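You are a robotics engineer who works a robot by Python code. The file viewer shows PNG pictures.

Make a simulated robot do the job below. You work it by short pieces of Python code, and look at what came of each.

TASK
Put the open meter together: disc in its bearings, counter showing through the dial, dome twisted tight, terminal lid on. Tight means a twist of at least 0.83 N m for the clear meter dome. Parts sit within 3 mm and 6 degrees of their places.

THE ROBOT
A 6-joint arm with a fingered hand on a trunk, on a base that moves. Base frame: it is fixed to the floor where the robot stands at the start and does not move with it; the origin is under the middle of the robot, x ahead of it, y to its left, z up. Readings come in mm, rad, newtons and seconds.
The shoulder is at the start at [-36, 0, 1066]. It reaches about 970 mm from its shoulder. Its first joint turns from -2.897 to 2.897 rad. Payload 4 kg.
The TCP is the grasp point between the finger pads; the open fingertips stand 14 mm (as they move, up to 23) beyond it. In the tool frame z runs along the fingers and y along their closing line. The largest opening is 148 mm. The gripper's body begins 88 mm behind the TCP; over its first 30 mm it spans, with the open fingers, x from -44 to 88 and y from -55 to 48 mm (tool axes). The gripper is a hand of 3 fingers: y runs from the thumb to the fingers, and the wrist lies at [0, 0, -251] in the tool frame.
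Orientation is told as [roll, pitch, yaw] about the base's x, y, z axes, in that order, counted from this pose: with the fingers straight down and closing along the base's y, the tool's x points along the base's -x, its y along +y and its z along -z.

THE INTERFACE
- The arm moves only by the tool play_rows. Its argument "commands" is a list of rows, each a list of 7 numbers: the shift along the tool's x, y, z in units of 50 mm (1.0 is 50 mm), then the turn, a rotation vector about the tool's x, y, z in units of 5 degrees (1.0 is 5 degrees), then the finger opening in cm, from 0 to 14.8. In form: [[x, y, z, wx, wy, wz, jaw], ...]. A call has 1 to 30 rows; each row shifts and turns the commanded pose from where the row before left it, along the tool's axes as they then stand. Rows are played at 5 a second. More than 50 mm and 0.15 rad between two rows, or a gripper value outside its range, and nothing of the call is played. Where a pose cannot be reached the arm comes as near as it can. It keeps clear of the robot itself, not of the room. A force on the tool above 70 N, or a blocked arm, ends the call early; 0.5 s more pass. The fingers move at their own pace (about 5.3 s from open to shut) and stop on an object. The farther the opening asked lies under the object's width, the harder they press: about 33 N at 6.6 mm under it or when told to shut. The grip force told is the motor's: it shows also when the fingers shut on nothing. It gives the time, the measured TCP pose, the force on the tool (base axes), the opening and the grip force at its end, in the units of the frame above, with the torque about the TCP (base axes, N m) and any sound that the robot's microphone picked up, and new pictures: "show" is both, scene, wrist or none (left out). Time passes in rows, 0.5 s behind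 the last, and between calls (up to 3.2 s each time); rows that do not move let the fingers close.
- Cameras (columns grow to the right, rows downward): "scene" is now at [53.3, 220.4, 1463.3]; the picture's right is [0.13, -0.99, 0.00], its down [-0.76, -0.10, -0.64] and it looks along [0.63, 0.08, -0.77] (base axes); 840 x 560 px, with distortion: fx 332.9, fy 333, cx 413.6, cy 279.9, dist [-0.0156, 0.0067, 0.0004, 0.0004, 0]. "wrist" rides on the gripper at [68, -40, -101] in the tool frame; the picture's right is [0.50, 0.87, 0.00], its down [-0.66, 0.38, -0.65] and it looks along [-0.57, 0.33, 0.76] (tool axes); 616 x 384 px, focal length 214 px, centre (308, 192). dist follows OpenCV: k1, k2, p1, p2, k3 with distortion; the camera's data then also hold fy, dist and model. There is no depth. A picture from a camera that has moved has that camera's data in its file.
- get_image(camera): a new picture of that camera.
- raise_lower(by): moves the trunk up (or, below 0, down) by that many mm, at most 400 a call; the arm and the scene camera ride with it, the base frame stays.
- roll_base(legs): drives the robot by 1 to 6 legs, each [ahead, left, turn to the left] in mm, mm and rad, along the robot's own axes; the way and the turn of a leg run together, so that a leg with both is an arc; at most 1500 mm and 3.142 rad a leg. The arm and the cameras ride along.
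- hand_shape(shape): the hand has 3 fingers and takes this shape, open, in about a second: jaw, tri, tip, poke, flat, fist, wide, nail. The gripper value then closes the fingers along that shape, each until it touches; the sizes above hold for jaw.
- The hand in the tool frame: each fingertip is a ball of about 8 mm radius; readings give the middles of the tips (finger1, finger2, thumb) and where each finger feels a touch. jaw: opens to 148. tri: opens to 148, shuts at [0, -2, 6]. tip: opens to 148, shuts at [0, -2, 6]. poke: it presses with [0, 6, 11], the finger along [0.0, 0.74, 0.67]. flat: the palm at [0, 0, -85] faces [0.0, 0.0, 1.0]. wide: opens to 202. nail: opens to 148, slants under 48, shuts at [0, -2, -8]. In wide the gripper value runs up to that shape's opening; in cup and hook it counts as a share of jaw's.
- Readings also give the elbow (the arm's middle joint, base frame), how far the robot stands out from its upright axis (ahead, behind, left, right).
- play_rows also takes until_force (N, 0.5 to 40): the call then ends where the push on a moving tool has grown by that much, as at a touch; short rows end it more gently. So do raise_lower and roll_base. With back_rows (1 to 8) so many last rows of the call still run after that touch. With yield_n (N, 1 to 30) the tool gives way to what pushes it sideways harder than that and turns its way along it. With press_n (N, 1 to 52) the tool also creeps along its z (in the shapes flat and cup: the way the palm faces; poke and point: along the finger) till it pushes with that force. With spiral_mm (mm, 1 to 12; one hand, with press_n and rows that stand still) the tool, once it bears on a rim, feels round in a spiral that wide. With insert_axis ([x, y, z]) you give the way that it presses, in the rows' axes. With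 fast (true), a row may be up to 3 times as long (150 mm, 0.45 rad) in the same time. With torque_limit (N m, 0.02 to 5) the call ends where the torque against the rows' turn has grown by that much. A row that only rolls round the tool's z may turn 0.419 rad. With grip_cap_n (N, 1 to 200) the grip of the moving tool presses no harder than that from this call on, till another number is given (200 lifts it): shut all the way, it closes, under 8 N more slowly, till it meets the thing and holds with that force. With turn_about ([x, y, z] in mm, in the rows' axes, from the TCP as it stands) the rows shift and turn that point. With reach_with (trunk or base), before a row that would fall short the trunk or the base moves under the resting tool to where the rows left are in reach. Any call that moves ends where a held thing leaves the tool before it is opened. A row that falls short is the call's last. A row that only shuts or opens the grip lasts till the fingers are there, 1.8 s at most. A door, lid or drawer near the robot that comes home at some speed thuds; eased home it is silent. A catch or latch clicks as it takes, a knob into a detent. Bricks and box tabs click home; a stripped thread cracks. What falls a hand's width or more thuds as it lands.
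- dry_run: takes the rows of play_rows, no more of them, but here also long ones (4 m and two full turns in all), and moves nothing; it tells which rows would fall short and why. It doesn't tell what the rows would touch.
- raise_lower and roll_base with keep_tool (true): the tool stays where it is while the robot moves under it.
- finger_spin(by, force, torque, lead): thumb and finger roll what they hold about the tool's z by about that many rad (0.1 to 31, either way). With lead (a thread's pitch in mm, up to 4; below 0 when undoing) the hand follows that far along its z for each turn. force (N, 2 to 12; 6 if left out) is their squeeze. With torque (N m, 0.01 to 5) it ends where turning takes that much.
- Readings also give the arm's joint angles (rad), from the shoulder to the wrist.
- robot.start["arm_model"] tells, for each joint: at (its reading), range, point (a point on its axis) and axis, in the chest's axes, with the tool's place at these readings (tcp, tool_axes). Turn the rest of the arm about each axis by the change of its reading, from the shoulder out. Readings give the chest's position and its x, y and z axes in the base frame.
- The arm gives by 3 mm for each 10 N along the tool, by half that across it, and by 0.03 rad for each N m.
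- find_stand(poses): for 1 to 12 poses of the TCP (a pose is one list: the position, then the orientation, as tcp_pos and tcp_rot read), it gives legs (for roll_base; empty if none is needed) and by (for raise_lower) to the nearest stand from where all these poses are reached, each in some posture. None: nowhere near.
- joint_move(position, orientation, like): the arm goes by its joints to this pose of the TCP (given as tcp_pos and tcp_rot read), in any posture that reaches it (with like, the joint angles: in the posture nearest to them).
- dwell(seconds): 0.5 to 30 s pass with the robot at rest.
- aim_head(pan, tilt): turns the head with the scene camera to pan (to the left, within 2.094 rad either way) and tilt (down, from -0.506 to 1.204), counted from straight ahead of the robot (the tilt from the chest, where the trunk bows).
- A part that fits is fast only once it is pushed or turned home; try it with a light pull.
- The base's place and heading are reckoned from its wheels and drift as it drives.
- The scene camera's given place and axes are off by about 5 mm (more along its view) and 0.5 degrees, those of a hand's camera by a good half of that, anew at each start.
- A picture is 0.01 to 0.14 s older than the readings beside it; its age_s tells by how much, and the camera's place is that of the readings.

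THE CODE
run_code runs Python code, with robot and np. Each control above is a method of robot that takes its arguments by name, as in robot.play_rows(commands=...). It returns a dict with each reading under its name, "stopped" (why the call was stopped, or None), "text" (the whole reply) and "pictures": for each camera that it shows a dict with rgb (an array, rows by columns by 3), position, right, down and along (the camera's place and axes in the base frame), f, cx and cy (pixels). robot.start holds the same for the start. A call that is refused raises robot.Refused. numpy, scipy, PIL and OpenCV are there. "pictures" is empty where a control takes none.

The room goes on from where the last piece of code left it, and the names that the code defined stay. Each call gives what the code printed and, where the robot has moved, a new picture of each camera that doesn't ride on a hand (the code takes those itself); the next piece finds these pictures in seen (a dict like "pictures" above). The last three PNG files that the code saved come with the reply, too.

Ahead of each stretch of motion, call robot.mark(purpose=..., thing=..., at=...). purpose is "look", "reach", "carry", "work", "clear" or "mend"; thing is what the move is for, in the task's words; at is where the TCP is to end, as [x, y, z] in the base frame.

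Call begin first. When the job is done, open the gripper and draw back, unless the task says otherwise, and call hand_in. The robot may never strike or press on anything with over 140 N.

Request:
begin()

```text
The code runs in /workdir/runs/start0.
time_s: 0.0
tcp_pos: [342.2, 54.0, 1091.7]
tcp_rot: [-0.001, 0.0, 0.0]
ft_force: [-0.3, 0.5, -0.6]
torque: [-0.01, 0.0, 0.02]
finger_gap: 147.9
finger_force: 0.0
shape: jaw
fingertips: [[71.0, 41.2, 6.7], [-70.9, 41.1, 5.0], [-0.1, -82.1, 6.4]]
joint angles: [-0.166, -0.147, 0.0, 1.941, -0.031, 1.178, -1.396]
elbow: [12.9, -3.8, 1440.7]
trunk travel left (down, up): [-218.0, 98.0]
robot x, y, heading: [1.4, 2.6, -0.003]
stands out: [424.0, 304.0, 334.0, 260.0]
chest position: [-66.8, -0.2, 1071.2]
chest axes: [[0.9852, 0.0, -0.1716], [0.0, 1.0, 0.0], [0.1716, 0.0, 0.9852]]
head pan, tilt: [0.133, 0.881]
at 0 s; pictures: scene
```

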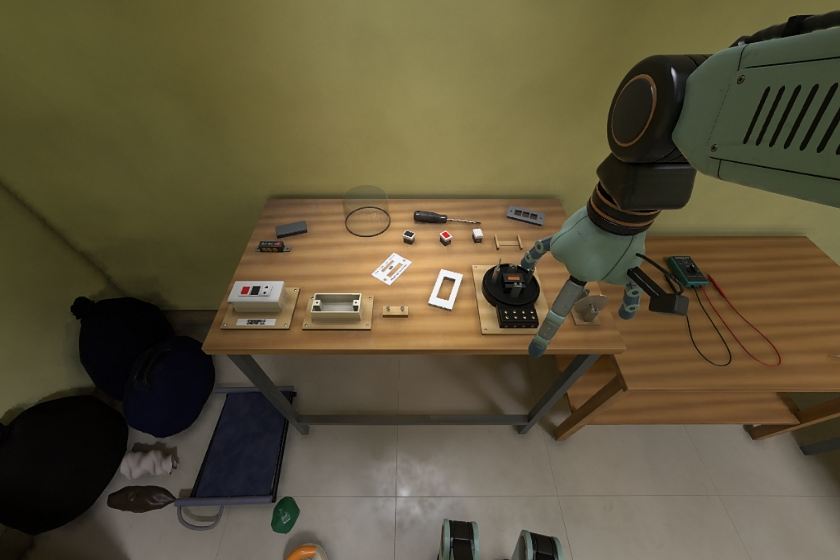

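```python
import json, cv2
from PIL import Image
s=robot.start
for k,v in s.items():
    if k not in('pictures',): print(k, v)
p=s['pictures']['scene']
print({k:v for k,v in p.items() if k!='rgb'})
def crop(p,box,sc,name):
    im=Image.fromarray(p['rgb'] if isinstance(p,dict) else p).crop(box)
    im=im.resize((int(im.width*sc),int(im.height*sc)),Image.BICUBIC); im.save(name)
crop(p,(200,170,440,360),5,'a.png')
crop(p,(420,170,660,360),5,'b.png')
w=robot.get_image(camera='wrist')
print(w.keys())
print(w['text'])
Image.fromarray(w['pictures']['wrist']['rgb']).resize((1232,768),Image.BICUBIC).save('c.png')
```

```text
stopped None
text time_s: 0.0
tcp_pos: [342.2, 54.0, 1091.7]
tcp_rot: [-0.001, 0.0, 0.0]
ft_force: [-0.3, 0.5, -0.6]
torque: [-0.01, 0.0, 0.02]
finger_gap: 147.9
finger_force: 0.0
shape: jaw
fingertips: [[71.0, 41.2, 6.7], [-70.9, 41.1, 5.0], [-0.1, -82.1, 6.4]]
joint angles: [-0.166, -0.147, 0.0, 1.941, -0.031, 1.178, -1.396]
elbow: [12.9, -3.8, 1440.7]
trunk travel left (down, up): [-218.0, 98.0]
robot x, y, heading: [1.4, 2.6, -0.003]
stands out: [424.0, 304.0, 334.0, 260.0]
chest position: [-66.8, -0.2, 1071.2]
chest axes: [[0.9852, 0.0, -0.1716], [0.0, 1.0, 0.0], [0.1716, 0.0, 0.9852]]
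head pan, tilt: [0.133, 0.881]
time_s 0.0
tcp_pos [342.2, 54.0, 1091.7]
tcp_rot [-0.001, 0.0, 0.0]
ft_force [-0.3, 0.5, -0.6]
torque [-0.01, 0.0, 0.02]
finger_gap 147.9
finger_force 0.0
shape jaw
fingertips [[71.0, 41.2, 6.7], [-70.9, 41.1, 5.0], [-0.1, -82.1, 6.4]]
joint angles [-0.166, -0.147, 0.0, 1.941, -0.031, 1.178, -1.396]
elbow [12.9, -3.8, 1440.7]
trunk travel left (down, up) [-218.0, 98.0]
robot x, y, heading [1.4, 2.6, -0.003]
stands out [424.0, 304.0, 334.0, 260.0]
chest position [-66.8, -0.2, 1071.2]
chest axes [[0.9852, 0.0, -0.1716], [0.0, 1.0, 0.0], [0.1716, 0.0, 0.9852]]
head pan, tilt [0.133, 0.881]
arm_model {'at': [-0.16563, -0.14661, 0.0, 1.93993, -0.03072, 1.1781, -1.39591], 'range': [[-2.86234, 2.86234], [-1.46608, 2.05949], [0.0, 0.0], [0.03491, 2.56563], [-2.86234, 2.86234], [-2.00713, 2.00713], [-3.00197, 3.00197]], 'point': [[30.0, 0.0, -167.5], [30.0, 0.0, 0.0], [13.8, -2.7, 111.1], [13.2, -2.8, 375.9], [127.8, 16.4, 388.6], [353.9, 54.2, 336.7], [365.9, 54.2, 267.7]], 'axis': [[0.0, 0.0, -1.0], [-0.1649, 0.9863, 0.0], [0.0, 0.0, 0.0], [-0.1649, 0.9863, 0.0], [0.962, 0.1608, -0.2209], [-0.1715, 0.9847, -0.03], [0.1716, -0.0001, -0.9852]], 'slides': [False, False, False, False, False, False, False], 'tcp': [396.9, 54.1, 89.7], 'tool_axes': [[-0.9852, -0.0001, -0.1716], [-0.0001, 1.0, -0.0001], [0.1716, -0.0001, -0.9852]]}
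{'position': array([  53.3,  220.4, 1463.3]), 'right': array([ 0.1318, -0.9913,  0.    ]), 'down': array([-0.7646, -0.1017, -0.6365]), 'along': array([ 0.6309,  0.0839, -0.7713]), 'f': 332.9, 'cx': 413.6, 'cy': 279.9, 'fy': 333.0, 'dist': array([-0.0156,  0.0067,  0.0004,  0.0004,  0.    ]), 'model': 'radial', 'age_s': 0.096}
dict_keys(['stopped', 'text', 'taken', 'pictures'])
taken
at 0 s; pictures: a.png, b.png, c.png
```

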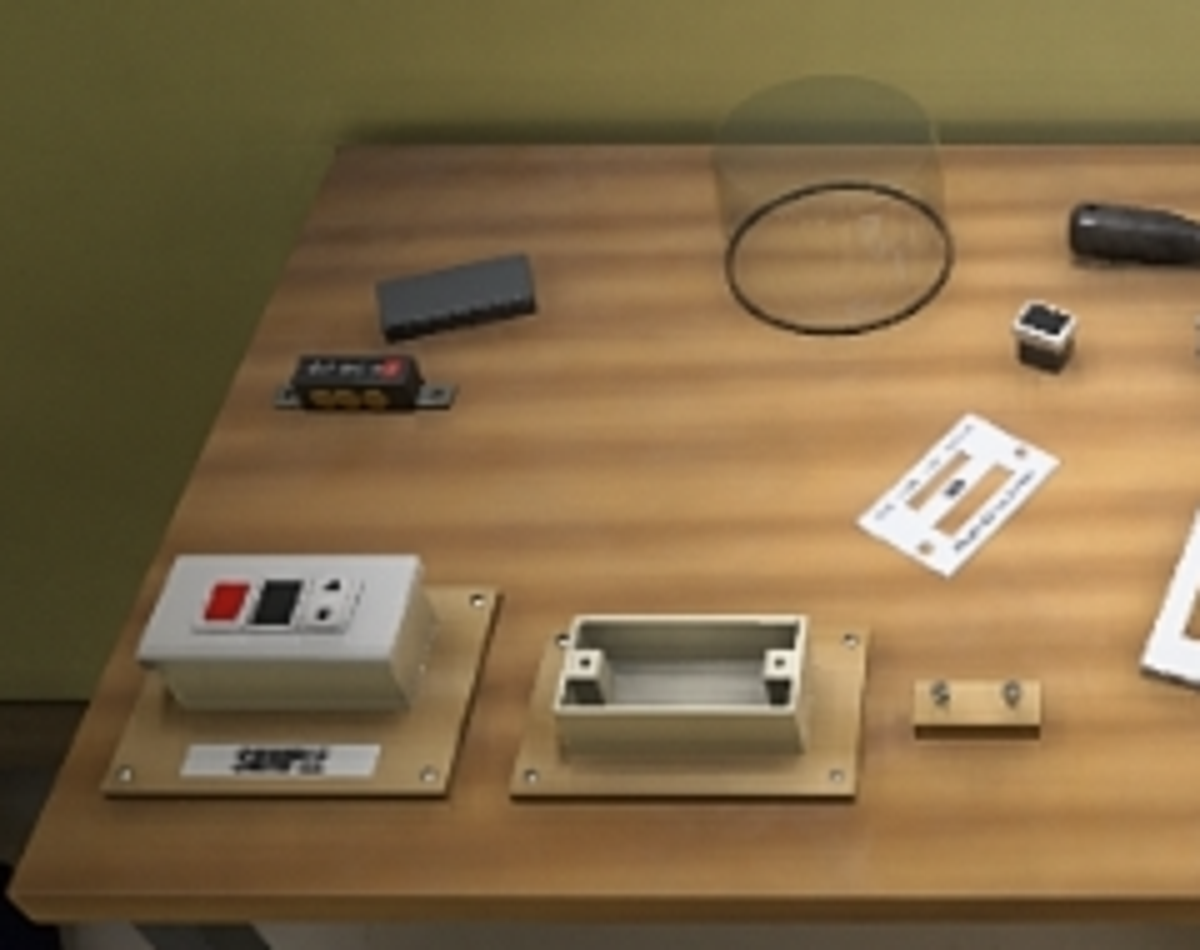

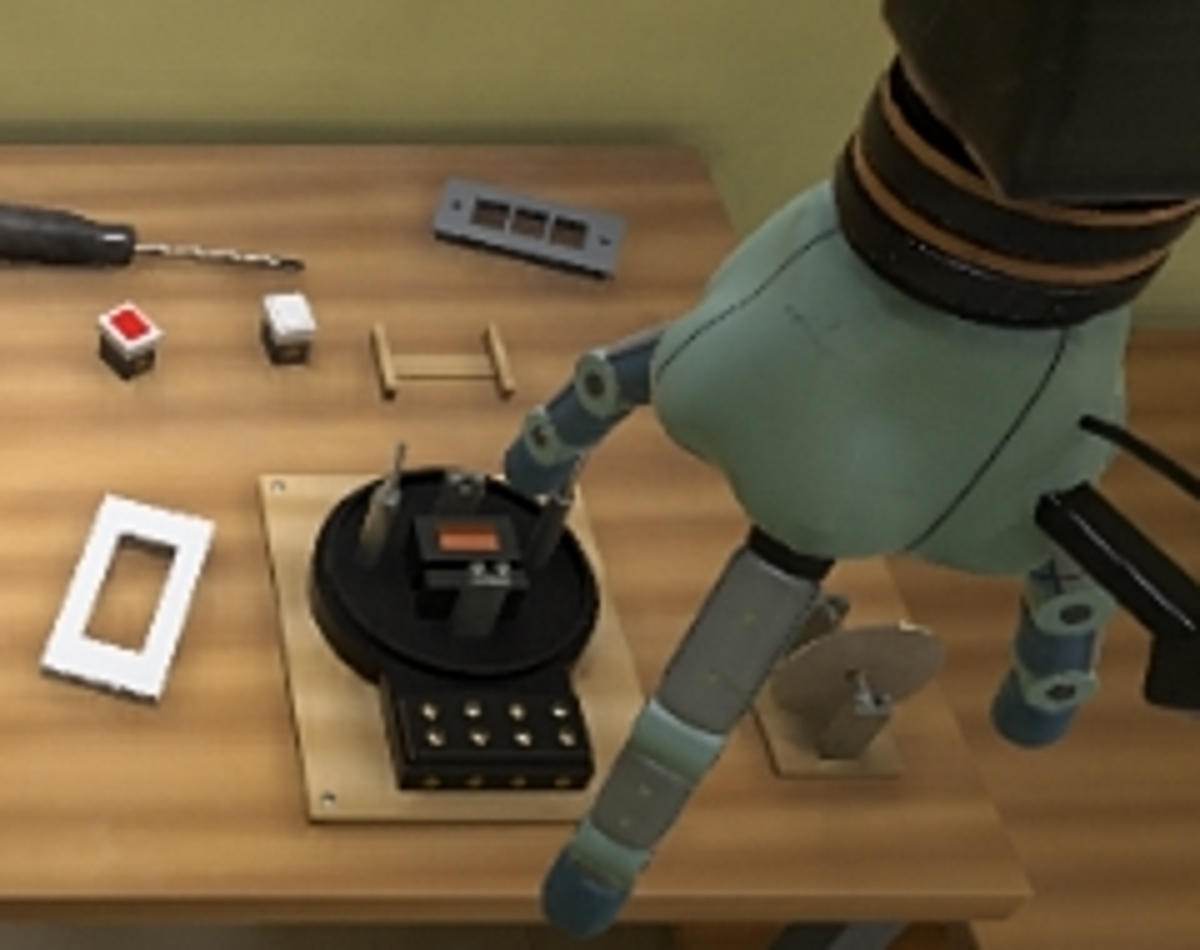

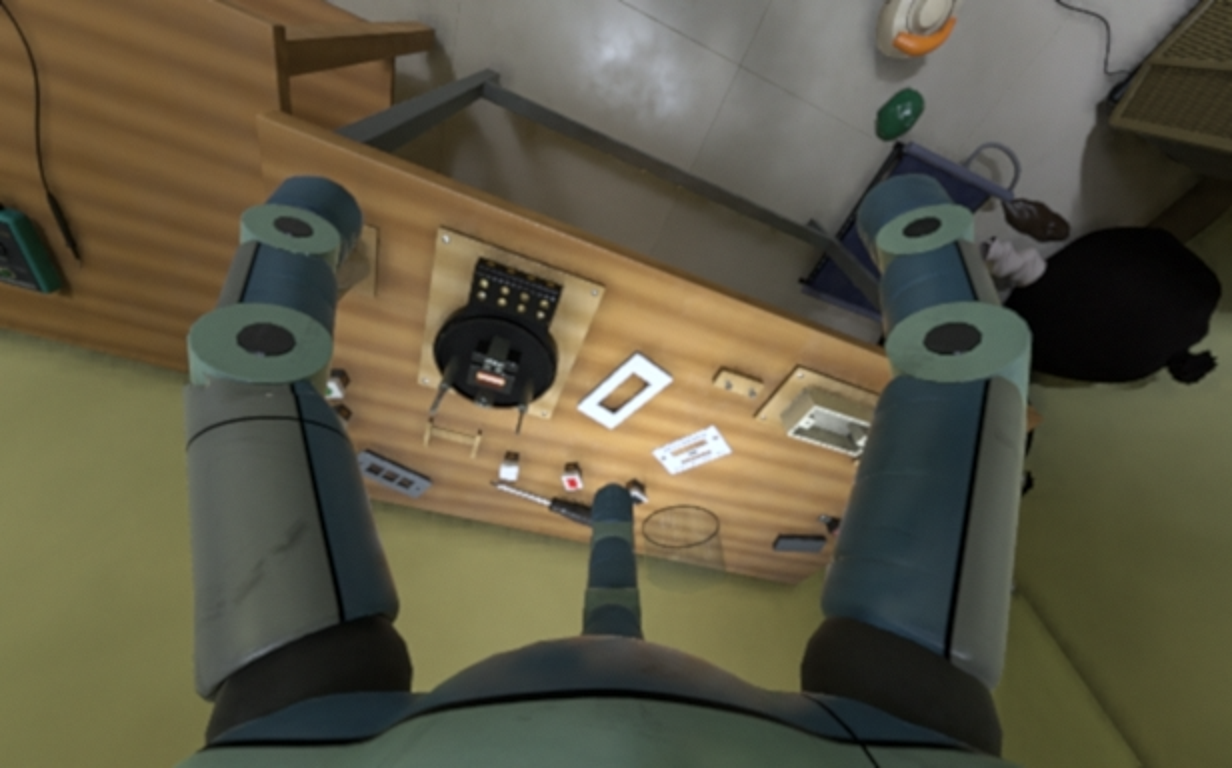

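```python
from scipy.spatial.transform import Rotation as Rot
S0=s['pictures']['scene']; W0=w['pictures']['wrist']
print({k:v for k,v in W0.items() if k!='rgb'})
def camR(p): return np.array([p['right'],p['down'],p['along']],float).T
def ray(p,u,v):
    fy=p.get('fy',p['f'])
    if p.get('dist') is not None:
        K=np.array([[p['f'],0,p['cx']],[0,fy,p['cy']],[0,0,1]])
        x,y=cv2.undistortPoints(np.array([[[u,v]]],float),K,np.array(p['dist'],float))[0,0]
    else: x,y=(u-p['cx'])/p['f'],(v-p['cy'])/fy
    d=camR(p)@np.array([x,y,1.]); return np.array(p['position'],float),d/np.linalg.norm(d)
def onz(p,u,v,z):
    o,d=ray(p,u,v); return o+d*(z-o[2])/d[2]
def proj(p,X):
    X=np.atleast_2d(np.array(X,float)); c=(X-p['position'])@camR(p)
    fy=p.get('fy',p['f'])
    K=np.array([[p['f'],0,p['cx']],[0,fy,p['cy']],[0,0,1]])
    d=np.array(p['dist'],float) if p.get('dist') is not None else np.zeros(5)
    return cv2.projectPoints(c,np.zeros(3),np.zeros(3),K,d)[0][:,0]
def tri(obs):
    A=np.zeros((3,3));b=np.zeros(3);rs=[ray(*o) for o in obs]
    for o,d in rs:
        M=np.eye(3)-np.outer(d,d);A+=M;b+=M@o
    X=np.linalg.solve(A,b)
    return X.round(1),[round(float(np.linalg.norm(np.cross(X-o,d))),1) for o,d in rs]
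def cc(box,sc,x,y): return (box[0]+(x+.5)/sc-.5, box[1]+(y+.5)/sc-.5)
A=(200,170);B=(420,170)
print('board screw FL',tri([(S0,*cc(B,5,327,798)),(W0,*cc((0,0),2,595,293))]))
print('white frame corner',tri([(S0,*cc(B,5,157,695)),(W0,*cc((0,0),2,637,353))]))
print('white frame corner',tri([(S0,*cc(B,5,108,495)),(W0,*cc((0,0),2,611,429))]))
print('dial',tri([(S0,*cc(A,5,947,577)),(W0,*cc((0,0),2,714,426))]))
print('dial',tri([(S0,*cc(A,5,1059,461)),(W0,*cc((0,0),2,653,452))]))
print('table corner',tri([(S0,*cc(B,5,1030,893)),(W0,*cc((0,0),2,258,118))]))
crop(W0,(150,90,350,270),6,'a.png')
crop(S0,(460,240,620,350),8,'b.png')
```

```text
{'position': array([ 272.9,   14.8, 1193.1]), 'right': array([-4.989e-01,  8.667e-01, -3.000e-04]), 'down': array([0.6555, 0.3776, 0.654 ]), 'along': array([ 0.5669,  0.326 , -0.7566]), 'f': 214.1, 'cx': 308.0, 'cy': 192.0, 'age_s': 0.098}
board screw FL (array([480.3, 107.3, 784.2]), [1.2, 1.2])
white frame corner (array([529.7, 190.1, 780.1]), [2.5, 2.5])
white frame corner (array([655.4, 225.2, 784.9]), [1.6, 1.6])
dial (array([591.7, 358.2, 769.5]), [2.4, 2.4])
dial (array([678.3, 310.1, 774.3]), [2.3, 2.3])
table corner (array([ 480.2, -215.2,  773.6]), [1.2, 1.2])
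at 0 s; pictures: a.png, b.png
```

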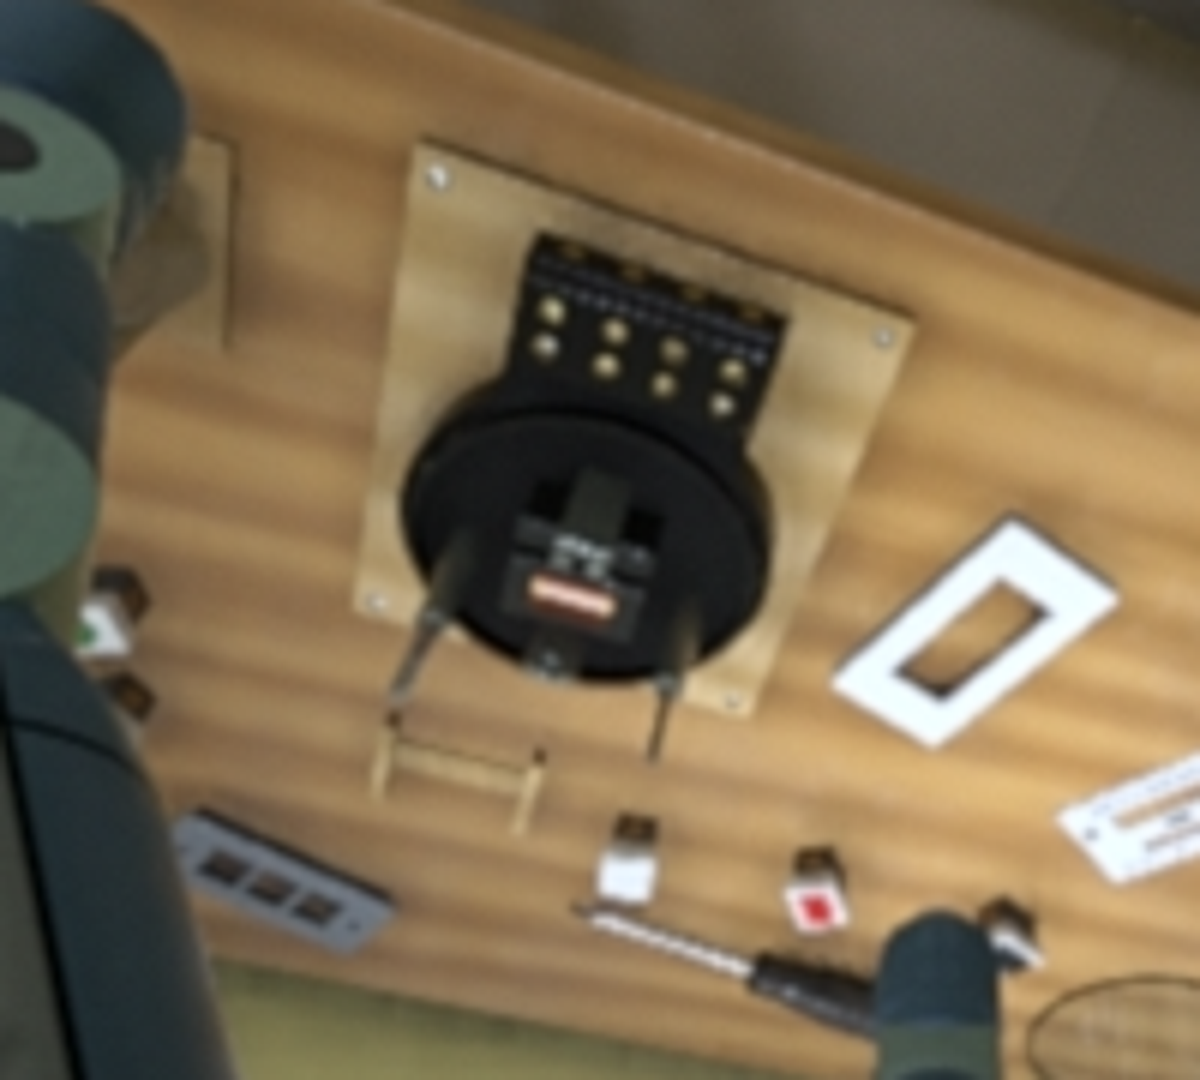

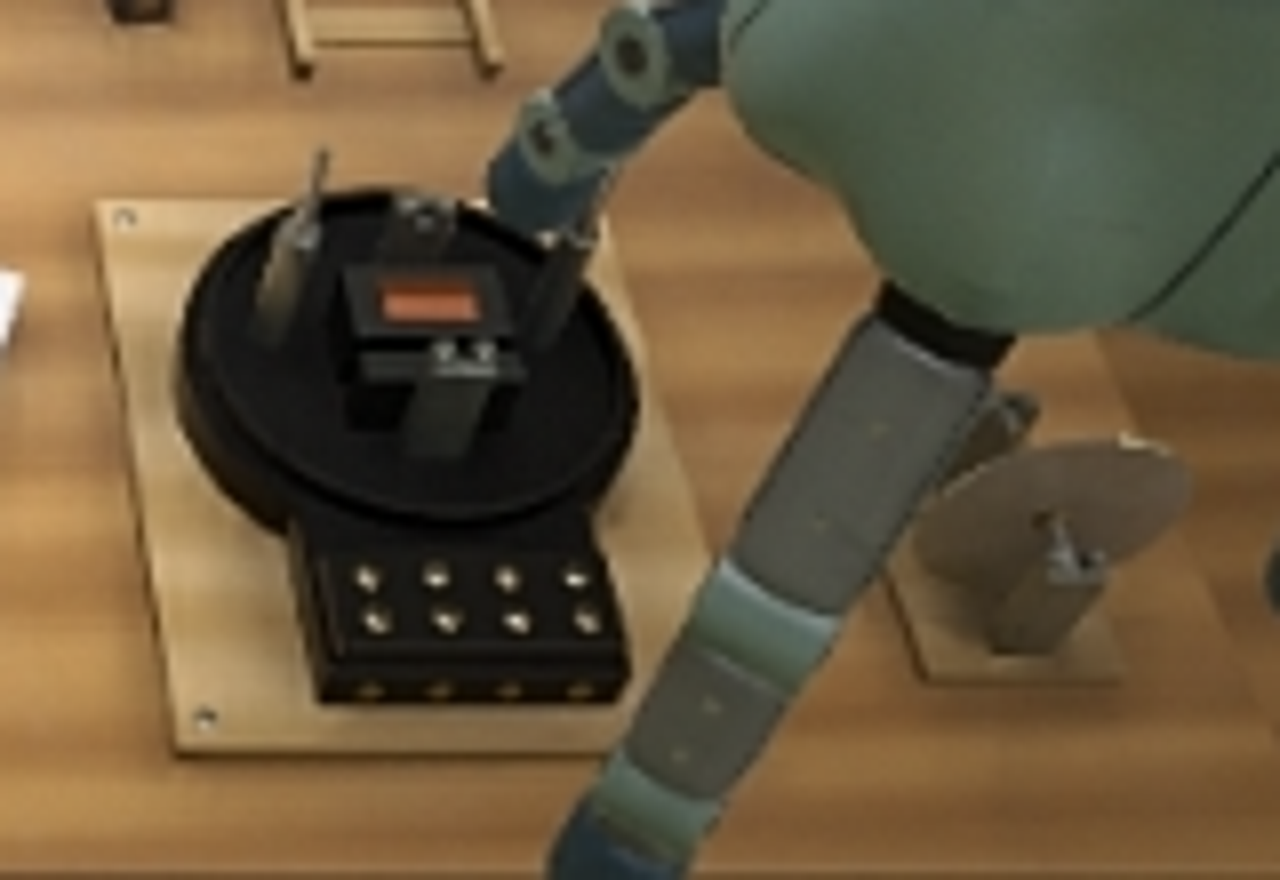

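```python
def shot(cam,n=6):
    ps=[robot.get_image(camera=cam)['pictures'][cam] for i in range(n)]
    p=dict(ps[-1]); p['rgb']=np.mean([q['rgb'].astype(float) for q in ps],0).round().astype(np.uint8); return p
S0=shot('scene',8); W0=shot('wrist',8)
ZT=773
for n,(bx,x,y,z) in dict(counter=(A,362,397,ZT+3),lid=(A,455,285,ZT+12),dome=(A,840,258,ZT),dial=(A,958,495,ZT),meter=(B,455,572,ZT+28),disc=(B,855,678,ZT+55),tFL=(A,8,893,ZT),tFR=(B,1030,893,ZT),tBL=(A,338,147,ZT),tBR=(B,695,147,ZT)).items():
    print(n,onz(S0,*cc(bx,5,x,y),z).round(1))
def ortho(p,c,z,half=(100,100),res=0.2,yaw=0.0,name=None,grid=10,gain=1.0,gamma=1.0):
    # up = +x(rot yaw), right = -y
    nx=int(2*half[0]/res); ny=int(2*half[1]/res)
    a=half[0]-(np.arange(nx)+.5)*res; b=half[1]-(np.arange(ny)+.5)*res
    AA,BB=np.meshgrid(a,b,indexing='ij')
    X=np.stack([c[0]+AA*np.cos(yaw)-BB*np.sin(yaw),c[1]+AA*np.sin(yaw)+BB*np.cos(yaw),np.full_like(AA,z)],-1).reshape(-1,3)
    cam=(X-p['position'])@camR(p); x=cam[:,0]/cam[:,2]; y=cam[:,1]/cam[:,2]
    if p.get('dist') is not None:
        k1,k2,p1,p2,k3=p['dist']; r2=x*x+y*y; f=1+k1*r2+k2*r2*r2
        x,y=x*f+2*p1*x*y+p2*(r2+2*x*x),y*f+p1*(r2+2*y*y)+2*p2*x*y
    u=(x*p['f']+p['cx']).reshape(nx,ny).astype(np.float32); v=(y*p.get('fy',p['f'])+p['cy']).reshape(nx,ny).astype(np.float32)
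    im=cv2.remap(p['rgb'],u,v,cv2.INTER_CUBIC)
    im=np.clip(255*(im/255.)**gamma*gain,0,255).astype(np.uint8)
    if grid:
        for t in np.arange(-(half[0]//grid)*grid,half[0],grid):
            r=int((half[0]-t)/res); cv2.line(im,(0,r),(10,r),(0,255,255),1); cv2.putText(im,str(int(t)),(12,r+4),0,0.4,(0,255,255))
            for t2 in np.arange(-(half[1]//grid)*grid,half[1],grid):
                cv2.circle(im,(int((half[1]-t2)/res),r),1,(0,255,255),-1)
        for t in np.arange(-(half[1]//grid)*grid,half[1],grid):
            r=int((half[1]-t)/res); cv2.line(im,(r,0),(r,10),(0,255,255),1); cv2.putText(im,str(int(t)),(r-10,22),0,0.4,(0,255,255))
    if name: Image.fromarray(im).save(name)
    return im
ortho(S0,(640,300),ZT,(300,560),0.7,name='a.png',grid=50);
def cropg(p,box,sc,name,gamma=0.6):
    im=(255*(p['rgb']/255.)**gamma).astype(np.uint8); crop(im,box,sc,name)
cropg(S0,(470,250,620,345),9,'b.png')
cropg(W0,(190,110,310,240),8,'c.png')
```

```text
counter [676.8 718.9 776. ]
lid [767.8 694.4 785. ]
dome [836.4 470.7 773. ]
dial [649.9 362.3 773. ]
meter [614.3  44.9 801. ]
disc [ 551.6 -130.4  828. ]
tFL [350.5 755.4 773. ]
tFR [ 480.  -216.6  773. ]
tBL [904.2 832.9 773. ]
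tBR [1033.6 -143.1  773. ]
at 0 s; pictures: a.png, b.png, c.png
```

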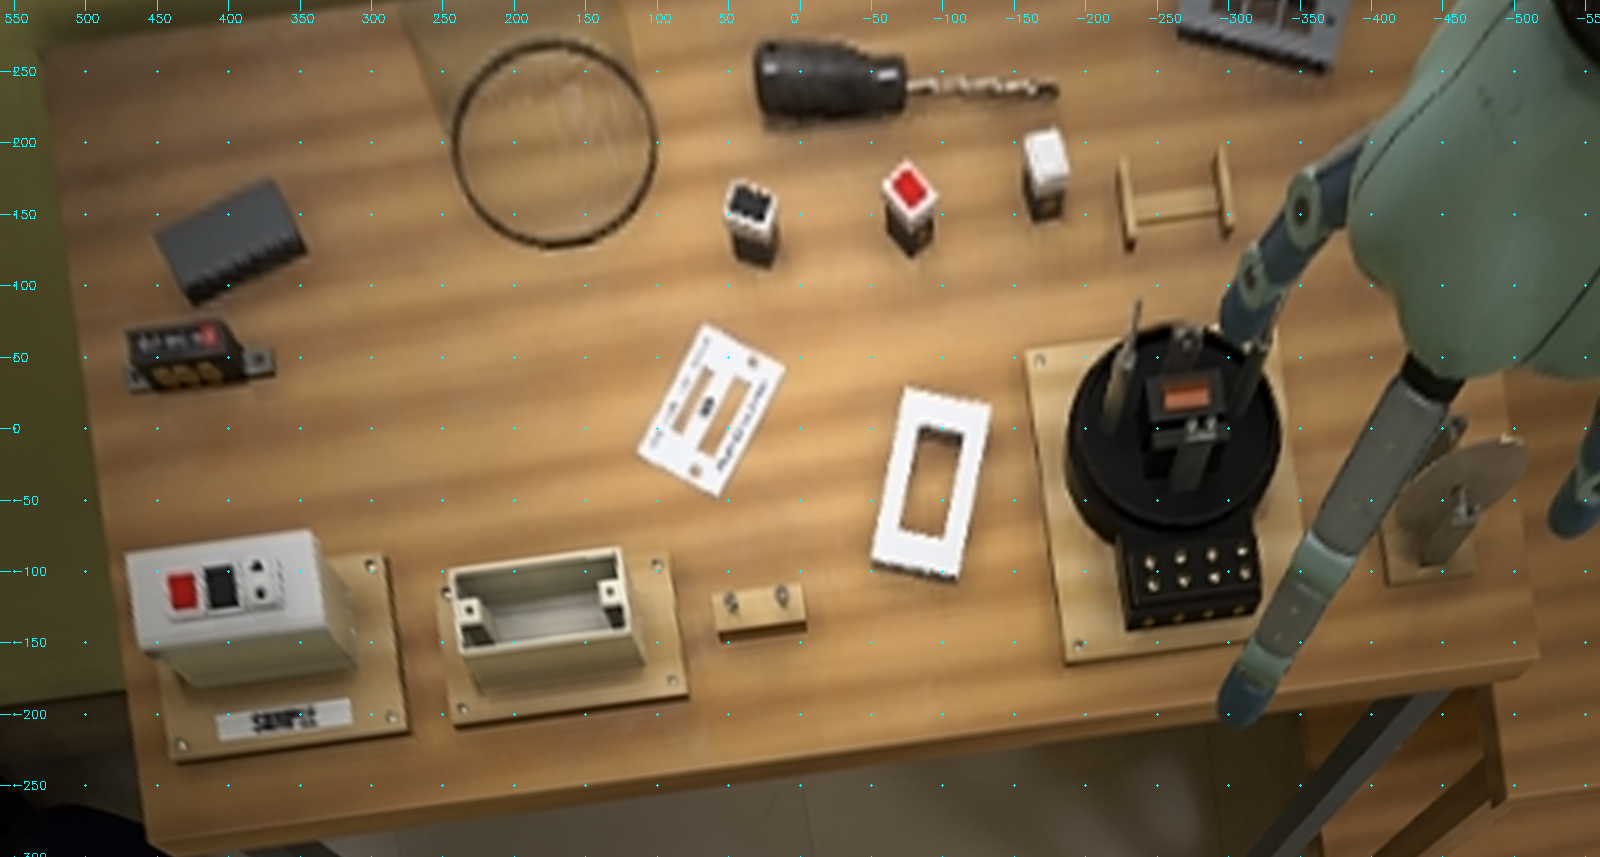

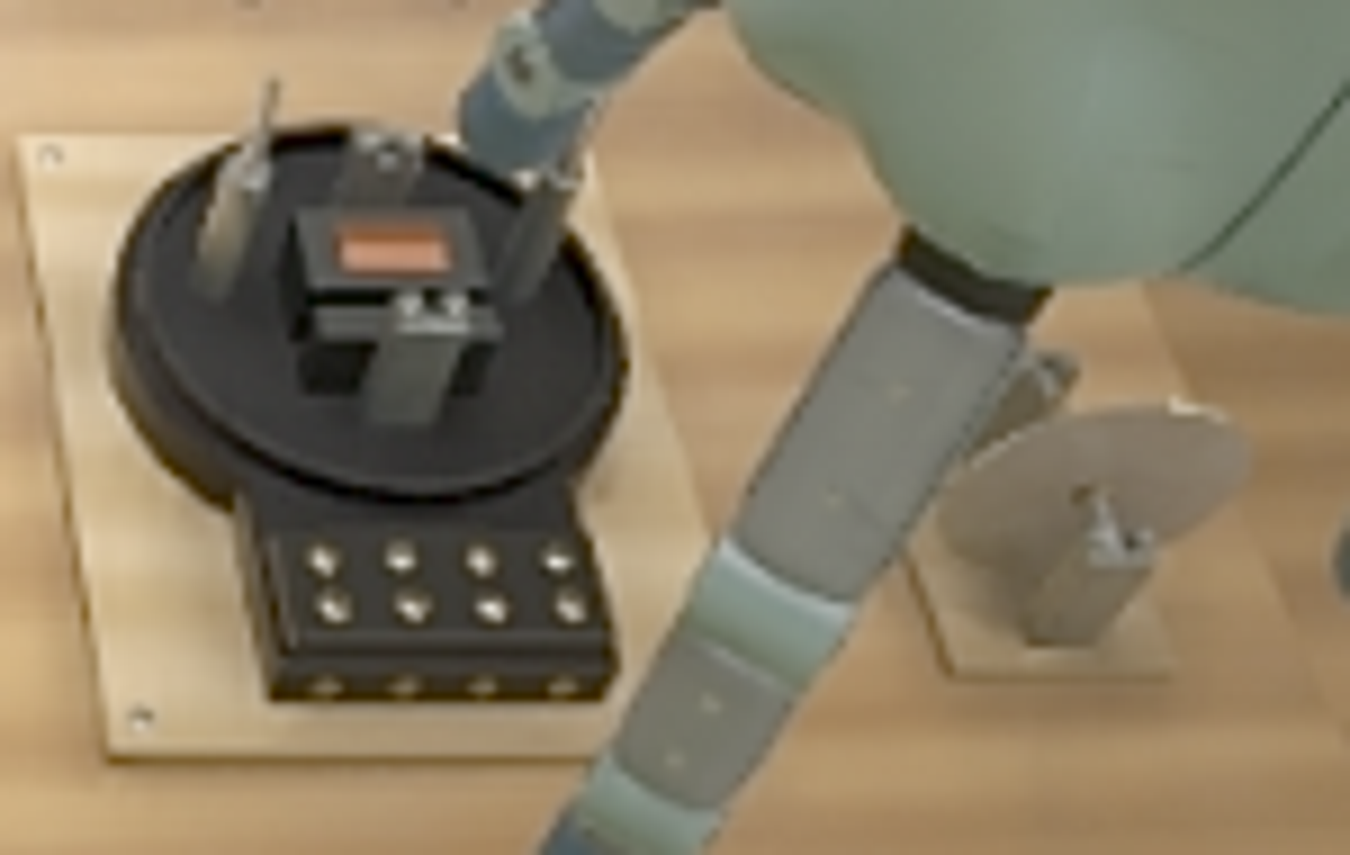

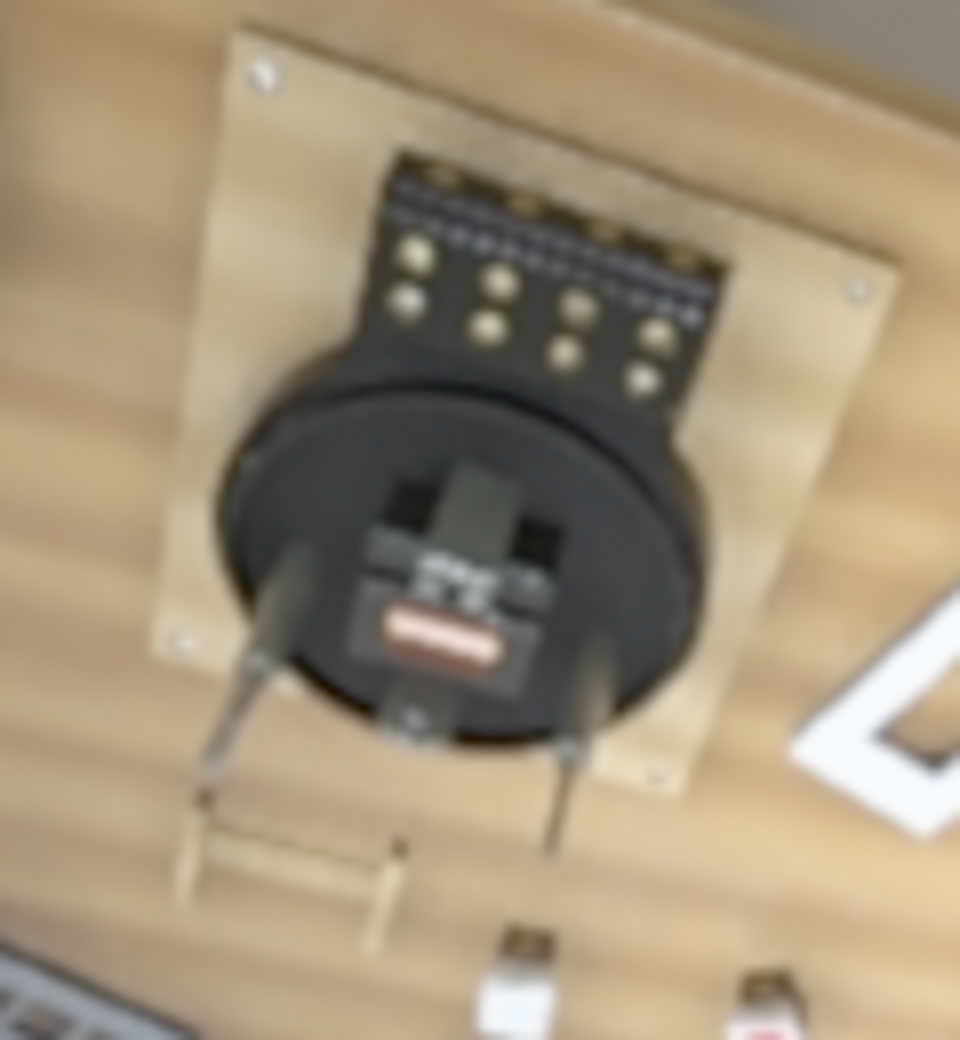

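```python
TY=0.133
Y=TY-np.pi/2
poses=[[551,-130,860,0,0,Y],[614,45,860,0,0,Y],[614,45,1030,0,0,Y],[677,719,790,0,0,Y],[768,694,785,0,0,Y+0.3],[836,470,860,0,0,Y],[836,470,1030,0,0,Y],[650,362,785,0,0,Y+0.9]]
r=robot.find_stand(poses=poses); print(r['text'])
for q in poses:
    print(q, robot.find_stand(poses=[q])['text'])
print(onz(S0,460,520,150),onz(S0,540,532,150),onz(S0,460,520,0))
for u,v in [(305,432),(522,432),(300,420),(400,420)]: print(onz(S0,u,v,0))
```

```text
legs: [[300.0, 375.0, 0.0]]
by: 0.0
[551, -130, 860, 0, 0, -1.4377963267948966] legs: [[75.0, 0.0, 0.0]]
by: 0.0
[614, 45, 860, 0, 0, -1.4377963267948966] legs: [[75.0, 0.0, 0.0]]
by: 0.0
[614, 45, 1030, 0, 0, -1.4377963267948966] legs: [[150.0, 0.0, 0.0]]
by: 0.0
[677, 719, 790, 0, 0, -1.4377963267948966] legs: [[300.0, 375.0, 0.0]]
by: 0.0
[768, 694, 785, 0, 0, -1.1377963267948965] legs: [[300.0, 375.0, 0.0]]
by: 0.0
[836, 470, 860, 0, 0, -1.4377963267948966] legs: [[300.0, 375.0, 0.0]]
by: 0.0
[836, 470, 1030, 0, 0, -1.4377963267948966] legs: [[300.0, 375.0, 0.0]]
by: 0.0
[650, 362, 785, 0, 0, -0.5377963267948965] legs: [[150.0, 150.0, 0.0]]
by: 0.0
[154.5006318   83.40527253 150.        ] [ 156.39106571 -168.79092983  150.        ] [166.05937296  67.75826947   0.        ]
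[379.64127191 718.8286375    0.        ]
[ 498.67698356 -174.05918558    0.        ]
[423.1165783 756.002262    0.       ]
[ 4.79952719e+02  3.35368840e+02 -2.27373675e-13]
at 0 s; pictures: scene
```

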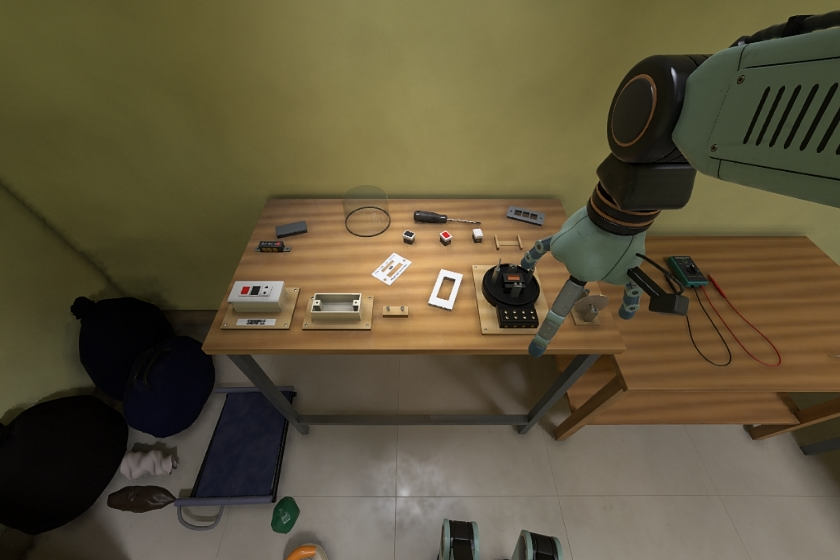

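```python
ortho(S0,(300,300),0,(500,800),1.2,name='a.png',grid=100,gamma=0.7);
ortho(W0,(100,500),0,(500,800),1.2,name='b.png',grid=100,gamma=0.7);
cropg(S0,(160,340,640,560),3,'c.png')
print(tri([(S0,286,514),(W0,450,57)]))
print(tri([(S0,305,550),(W0,461,23)]))
print(tri([(S0,523,420),(W0,246,45)]),tri([(S0,300,420),(W0,410,120)]))
print(tri([(S0,522,433),(W0,247,36)]))
```

```text
(array([ 96.5, 687. ,  11.8]), [3.7, 3.7])
(array([ 14.4, 560.2, 120.8]), [0.2, 0.2])
(array([ 504.8, -147.6,  126.4]), [0.9, 0.9]) (array([404.9, 733.8,  51.6]), [5.7, 5.7])
(array([ 499.3, -177.5,  -14.6]), [0.3, 0.3])
at 0 s; pictures: a.png, b.png, c.png
```

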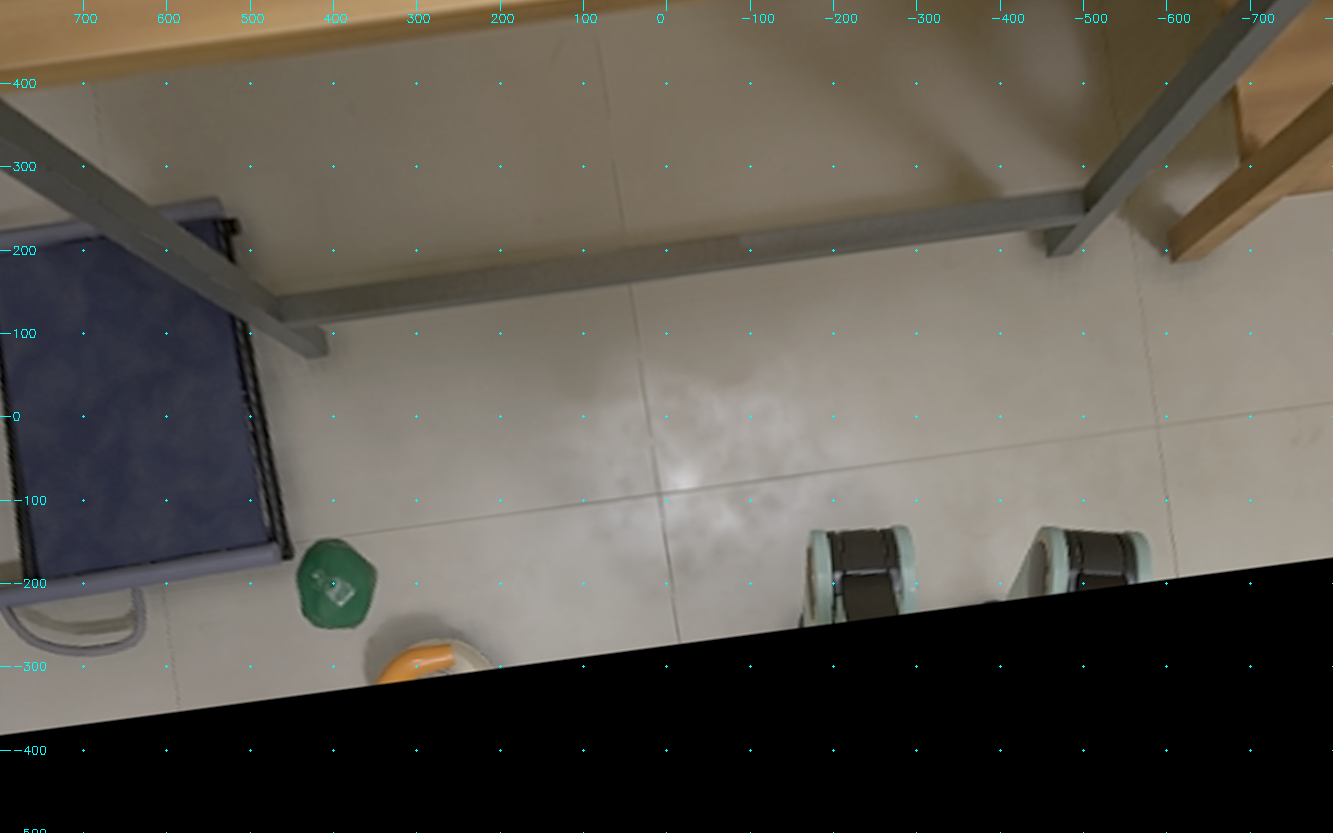

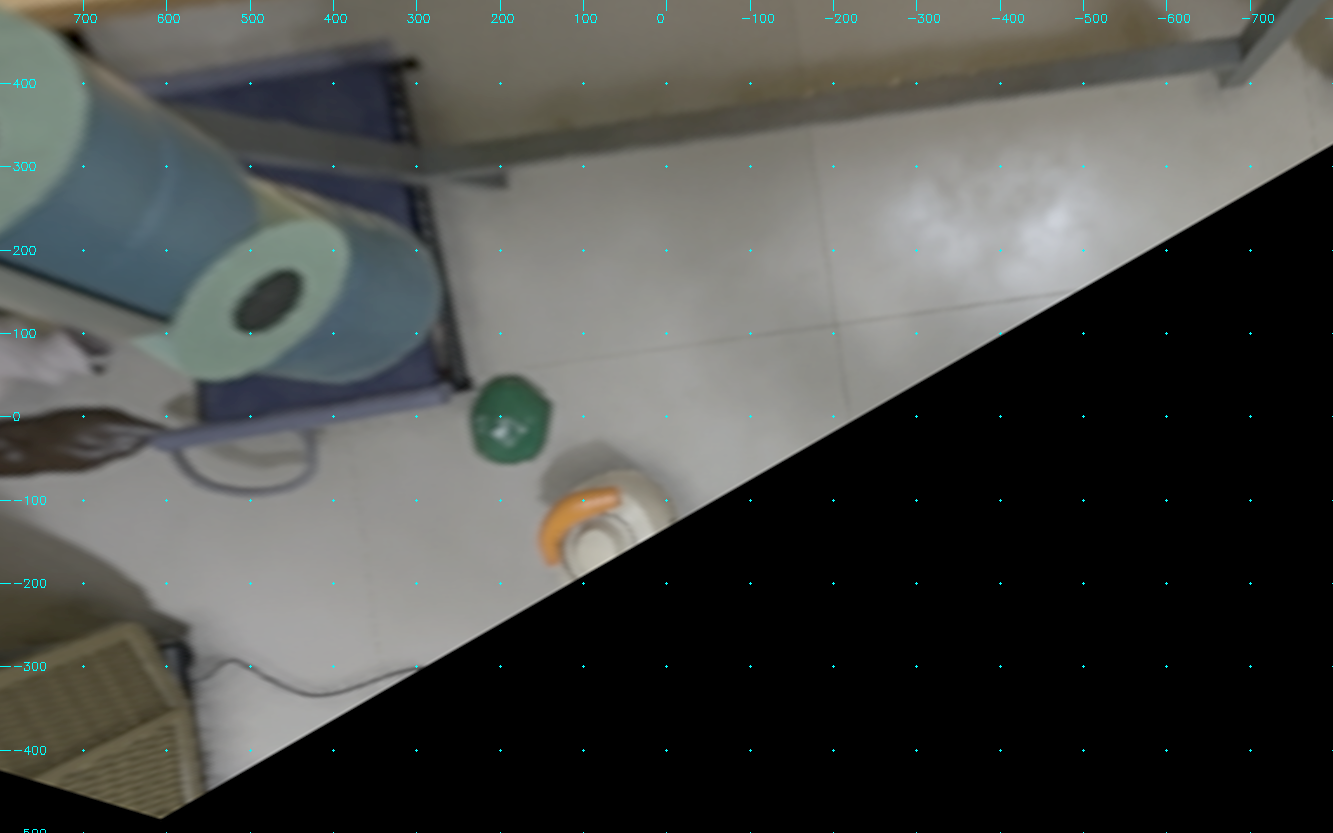

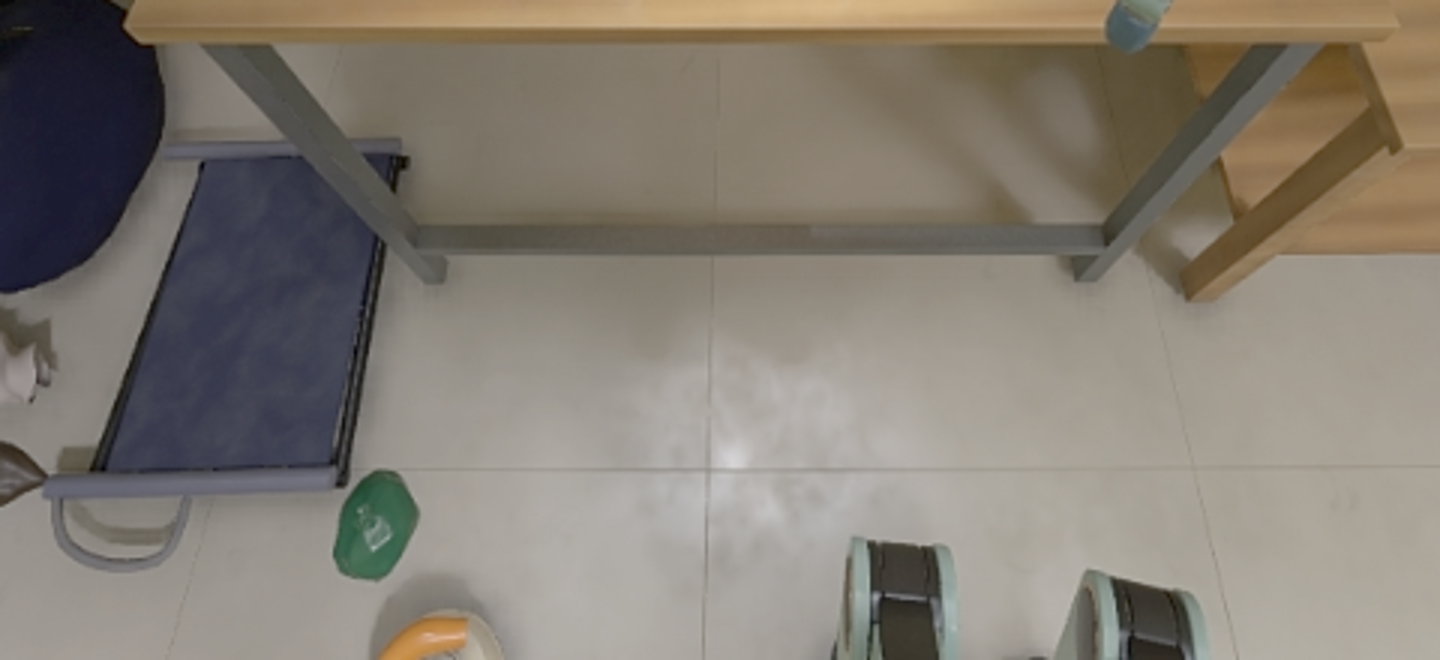

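```python
robot.mark(purpose='look',thing='floor between the robot and the table',at=[342,54,1092])
r=robot.aim_head(pan=0.0,tilt=1.18); print(r['text'])
S1=shot('scene',8)
print({k:v for k,v in S1.items() if k!='rgb'})
cropg(S1,(220,280,680,560),3,'a.png')
ortho(S1,(100,200),0,(500,800),1.2,name='b.png',grid=100,gamma=0.7);
```

```text
time_s: 1.2
tcp_pos: [342.2, 54.0, 1091.7]
tcp_rot: [-0.001, 0.0, 0.0]
ft_force: [-0.1, 0.7, 0.7]
torque: [0.01, -0.01, 0.01]
finger_gap: 147.9
finger_force: 0.1
shape: jaw
fingertips: [[71.0, 41.2, 6.7], [-70.9, 41.1, 5.0], [-0.1, -82.1, 6.4]]
joint angles: [-0.166, -0.147, 0.0, 1.941, -0.031, 1.178, -1.396]
elbow: [12.9, -3.8, 1440.7]
trunk travel left (down, up): [-218.0, 98.0]
robot x, y, heading: [1.4, 2.6, -0.003]
stands out: [424.0, 304.0, 335.0, 260.0]
chest position: [-66.8, -0.2, 1071.2]
chest axes: [[0.9852, 0.0, -0.1716], [0.0, 1.0, 0.0], [0.1716, 0.0, 0.9852]]
head pan, tilt: [-0.002, 1.182]
{'position': array([  33.8,  210. , 1442.6]), 'right': array([-9.e-04, -1.e+00,  0.e+00]), 'down': array([-9.25e-01,  8.00e-04, -3.80e-01]), 'along': array([ 3.80e-01, -3.00e-04, -9.25e-01]), 'f': 332.9, 'cx': 413.6, 'cy': 279.9, 'fy': 333.0, 'dist': array([-0.0156,  0.0067,  0.0004,  0.0004,  0.    ]), 'model': 'radial', 'age_s': 0.102}
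at 1 s; pictures: scene, a.png, b.png
```

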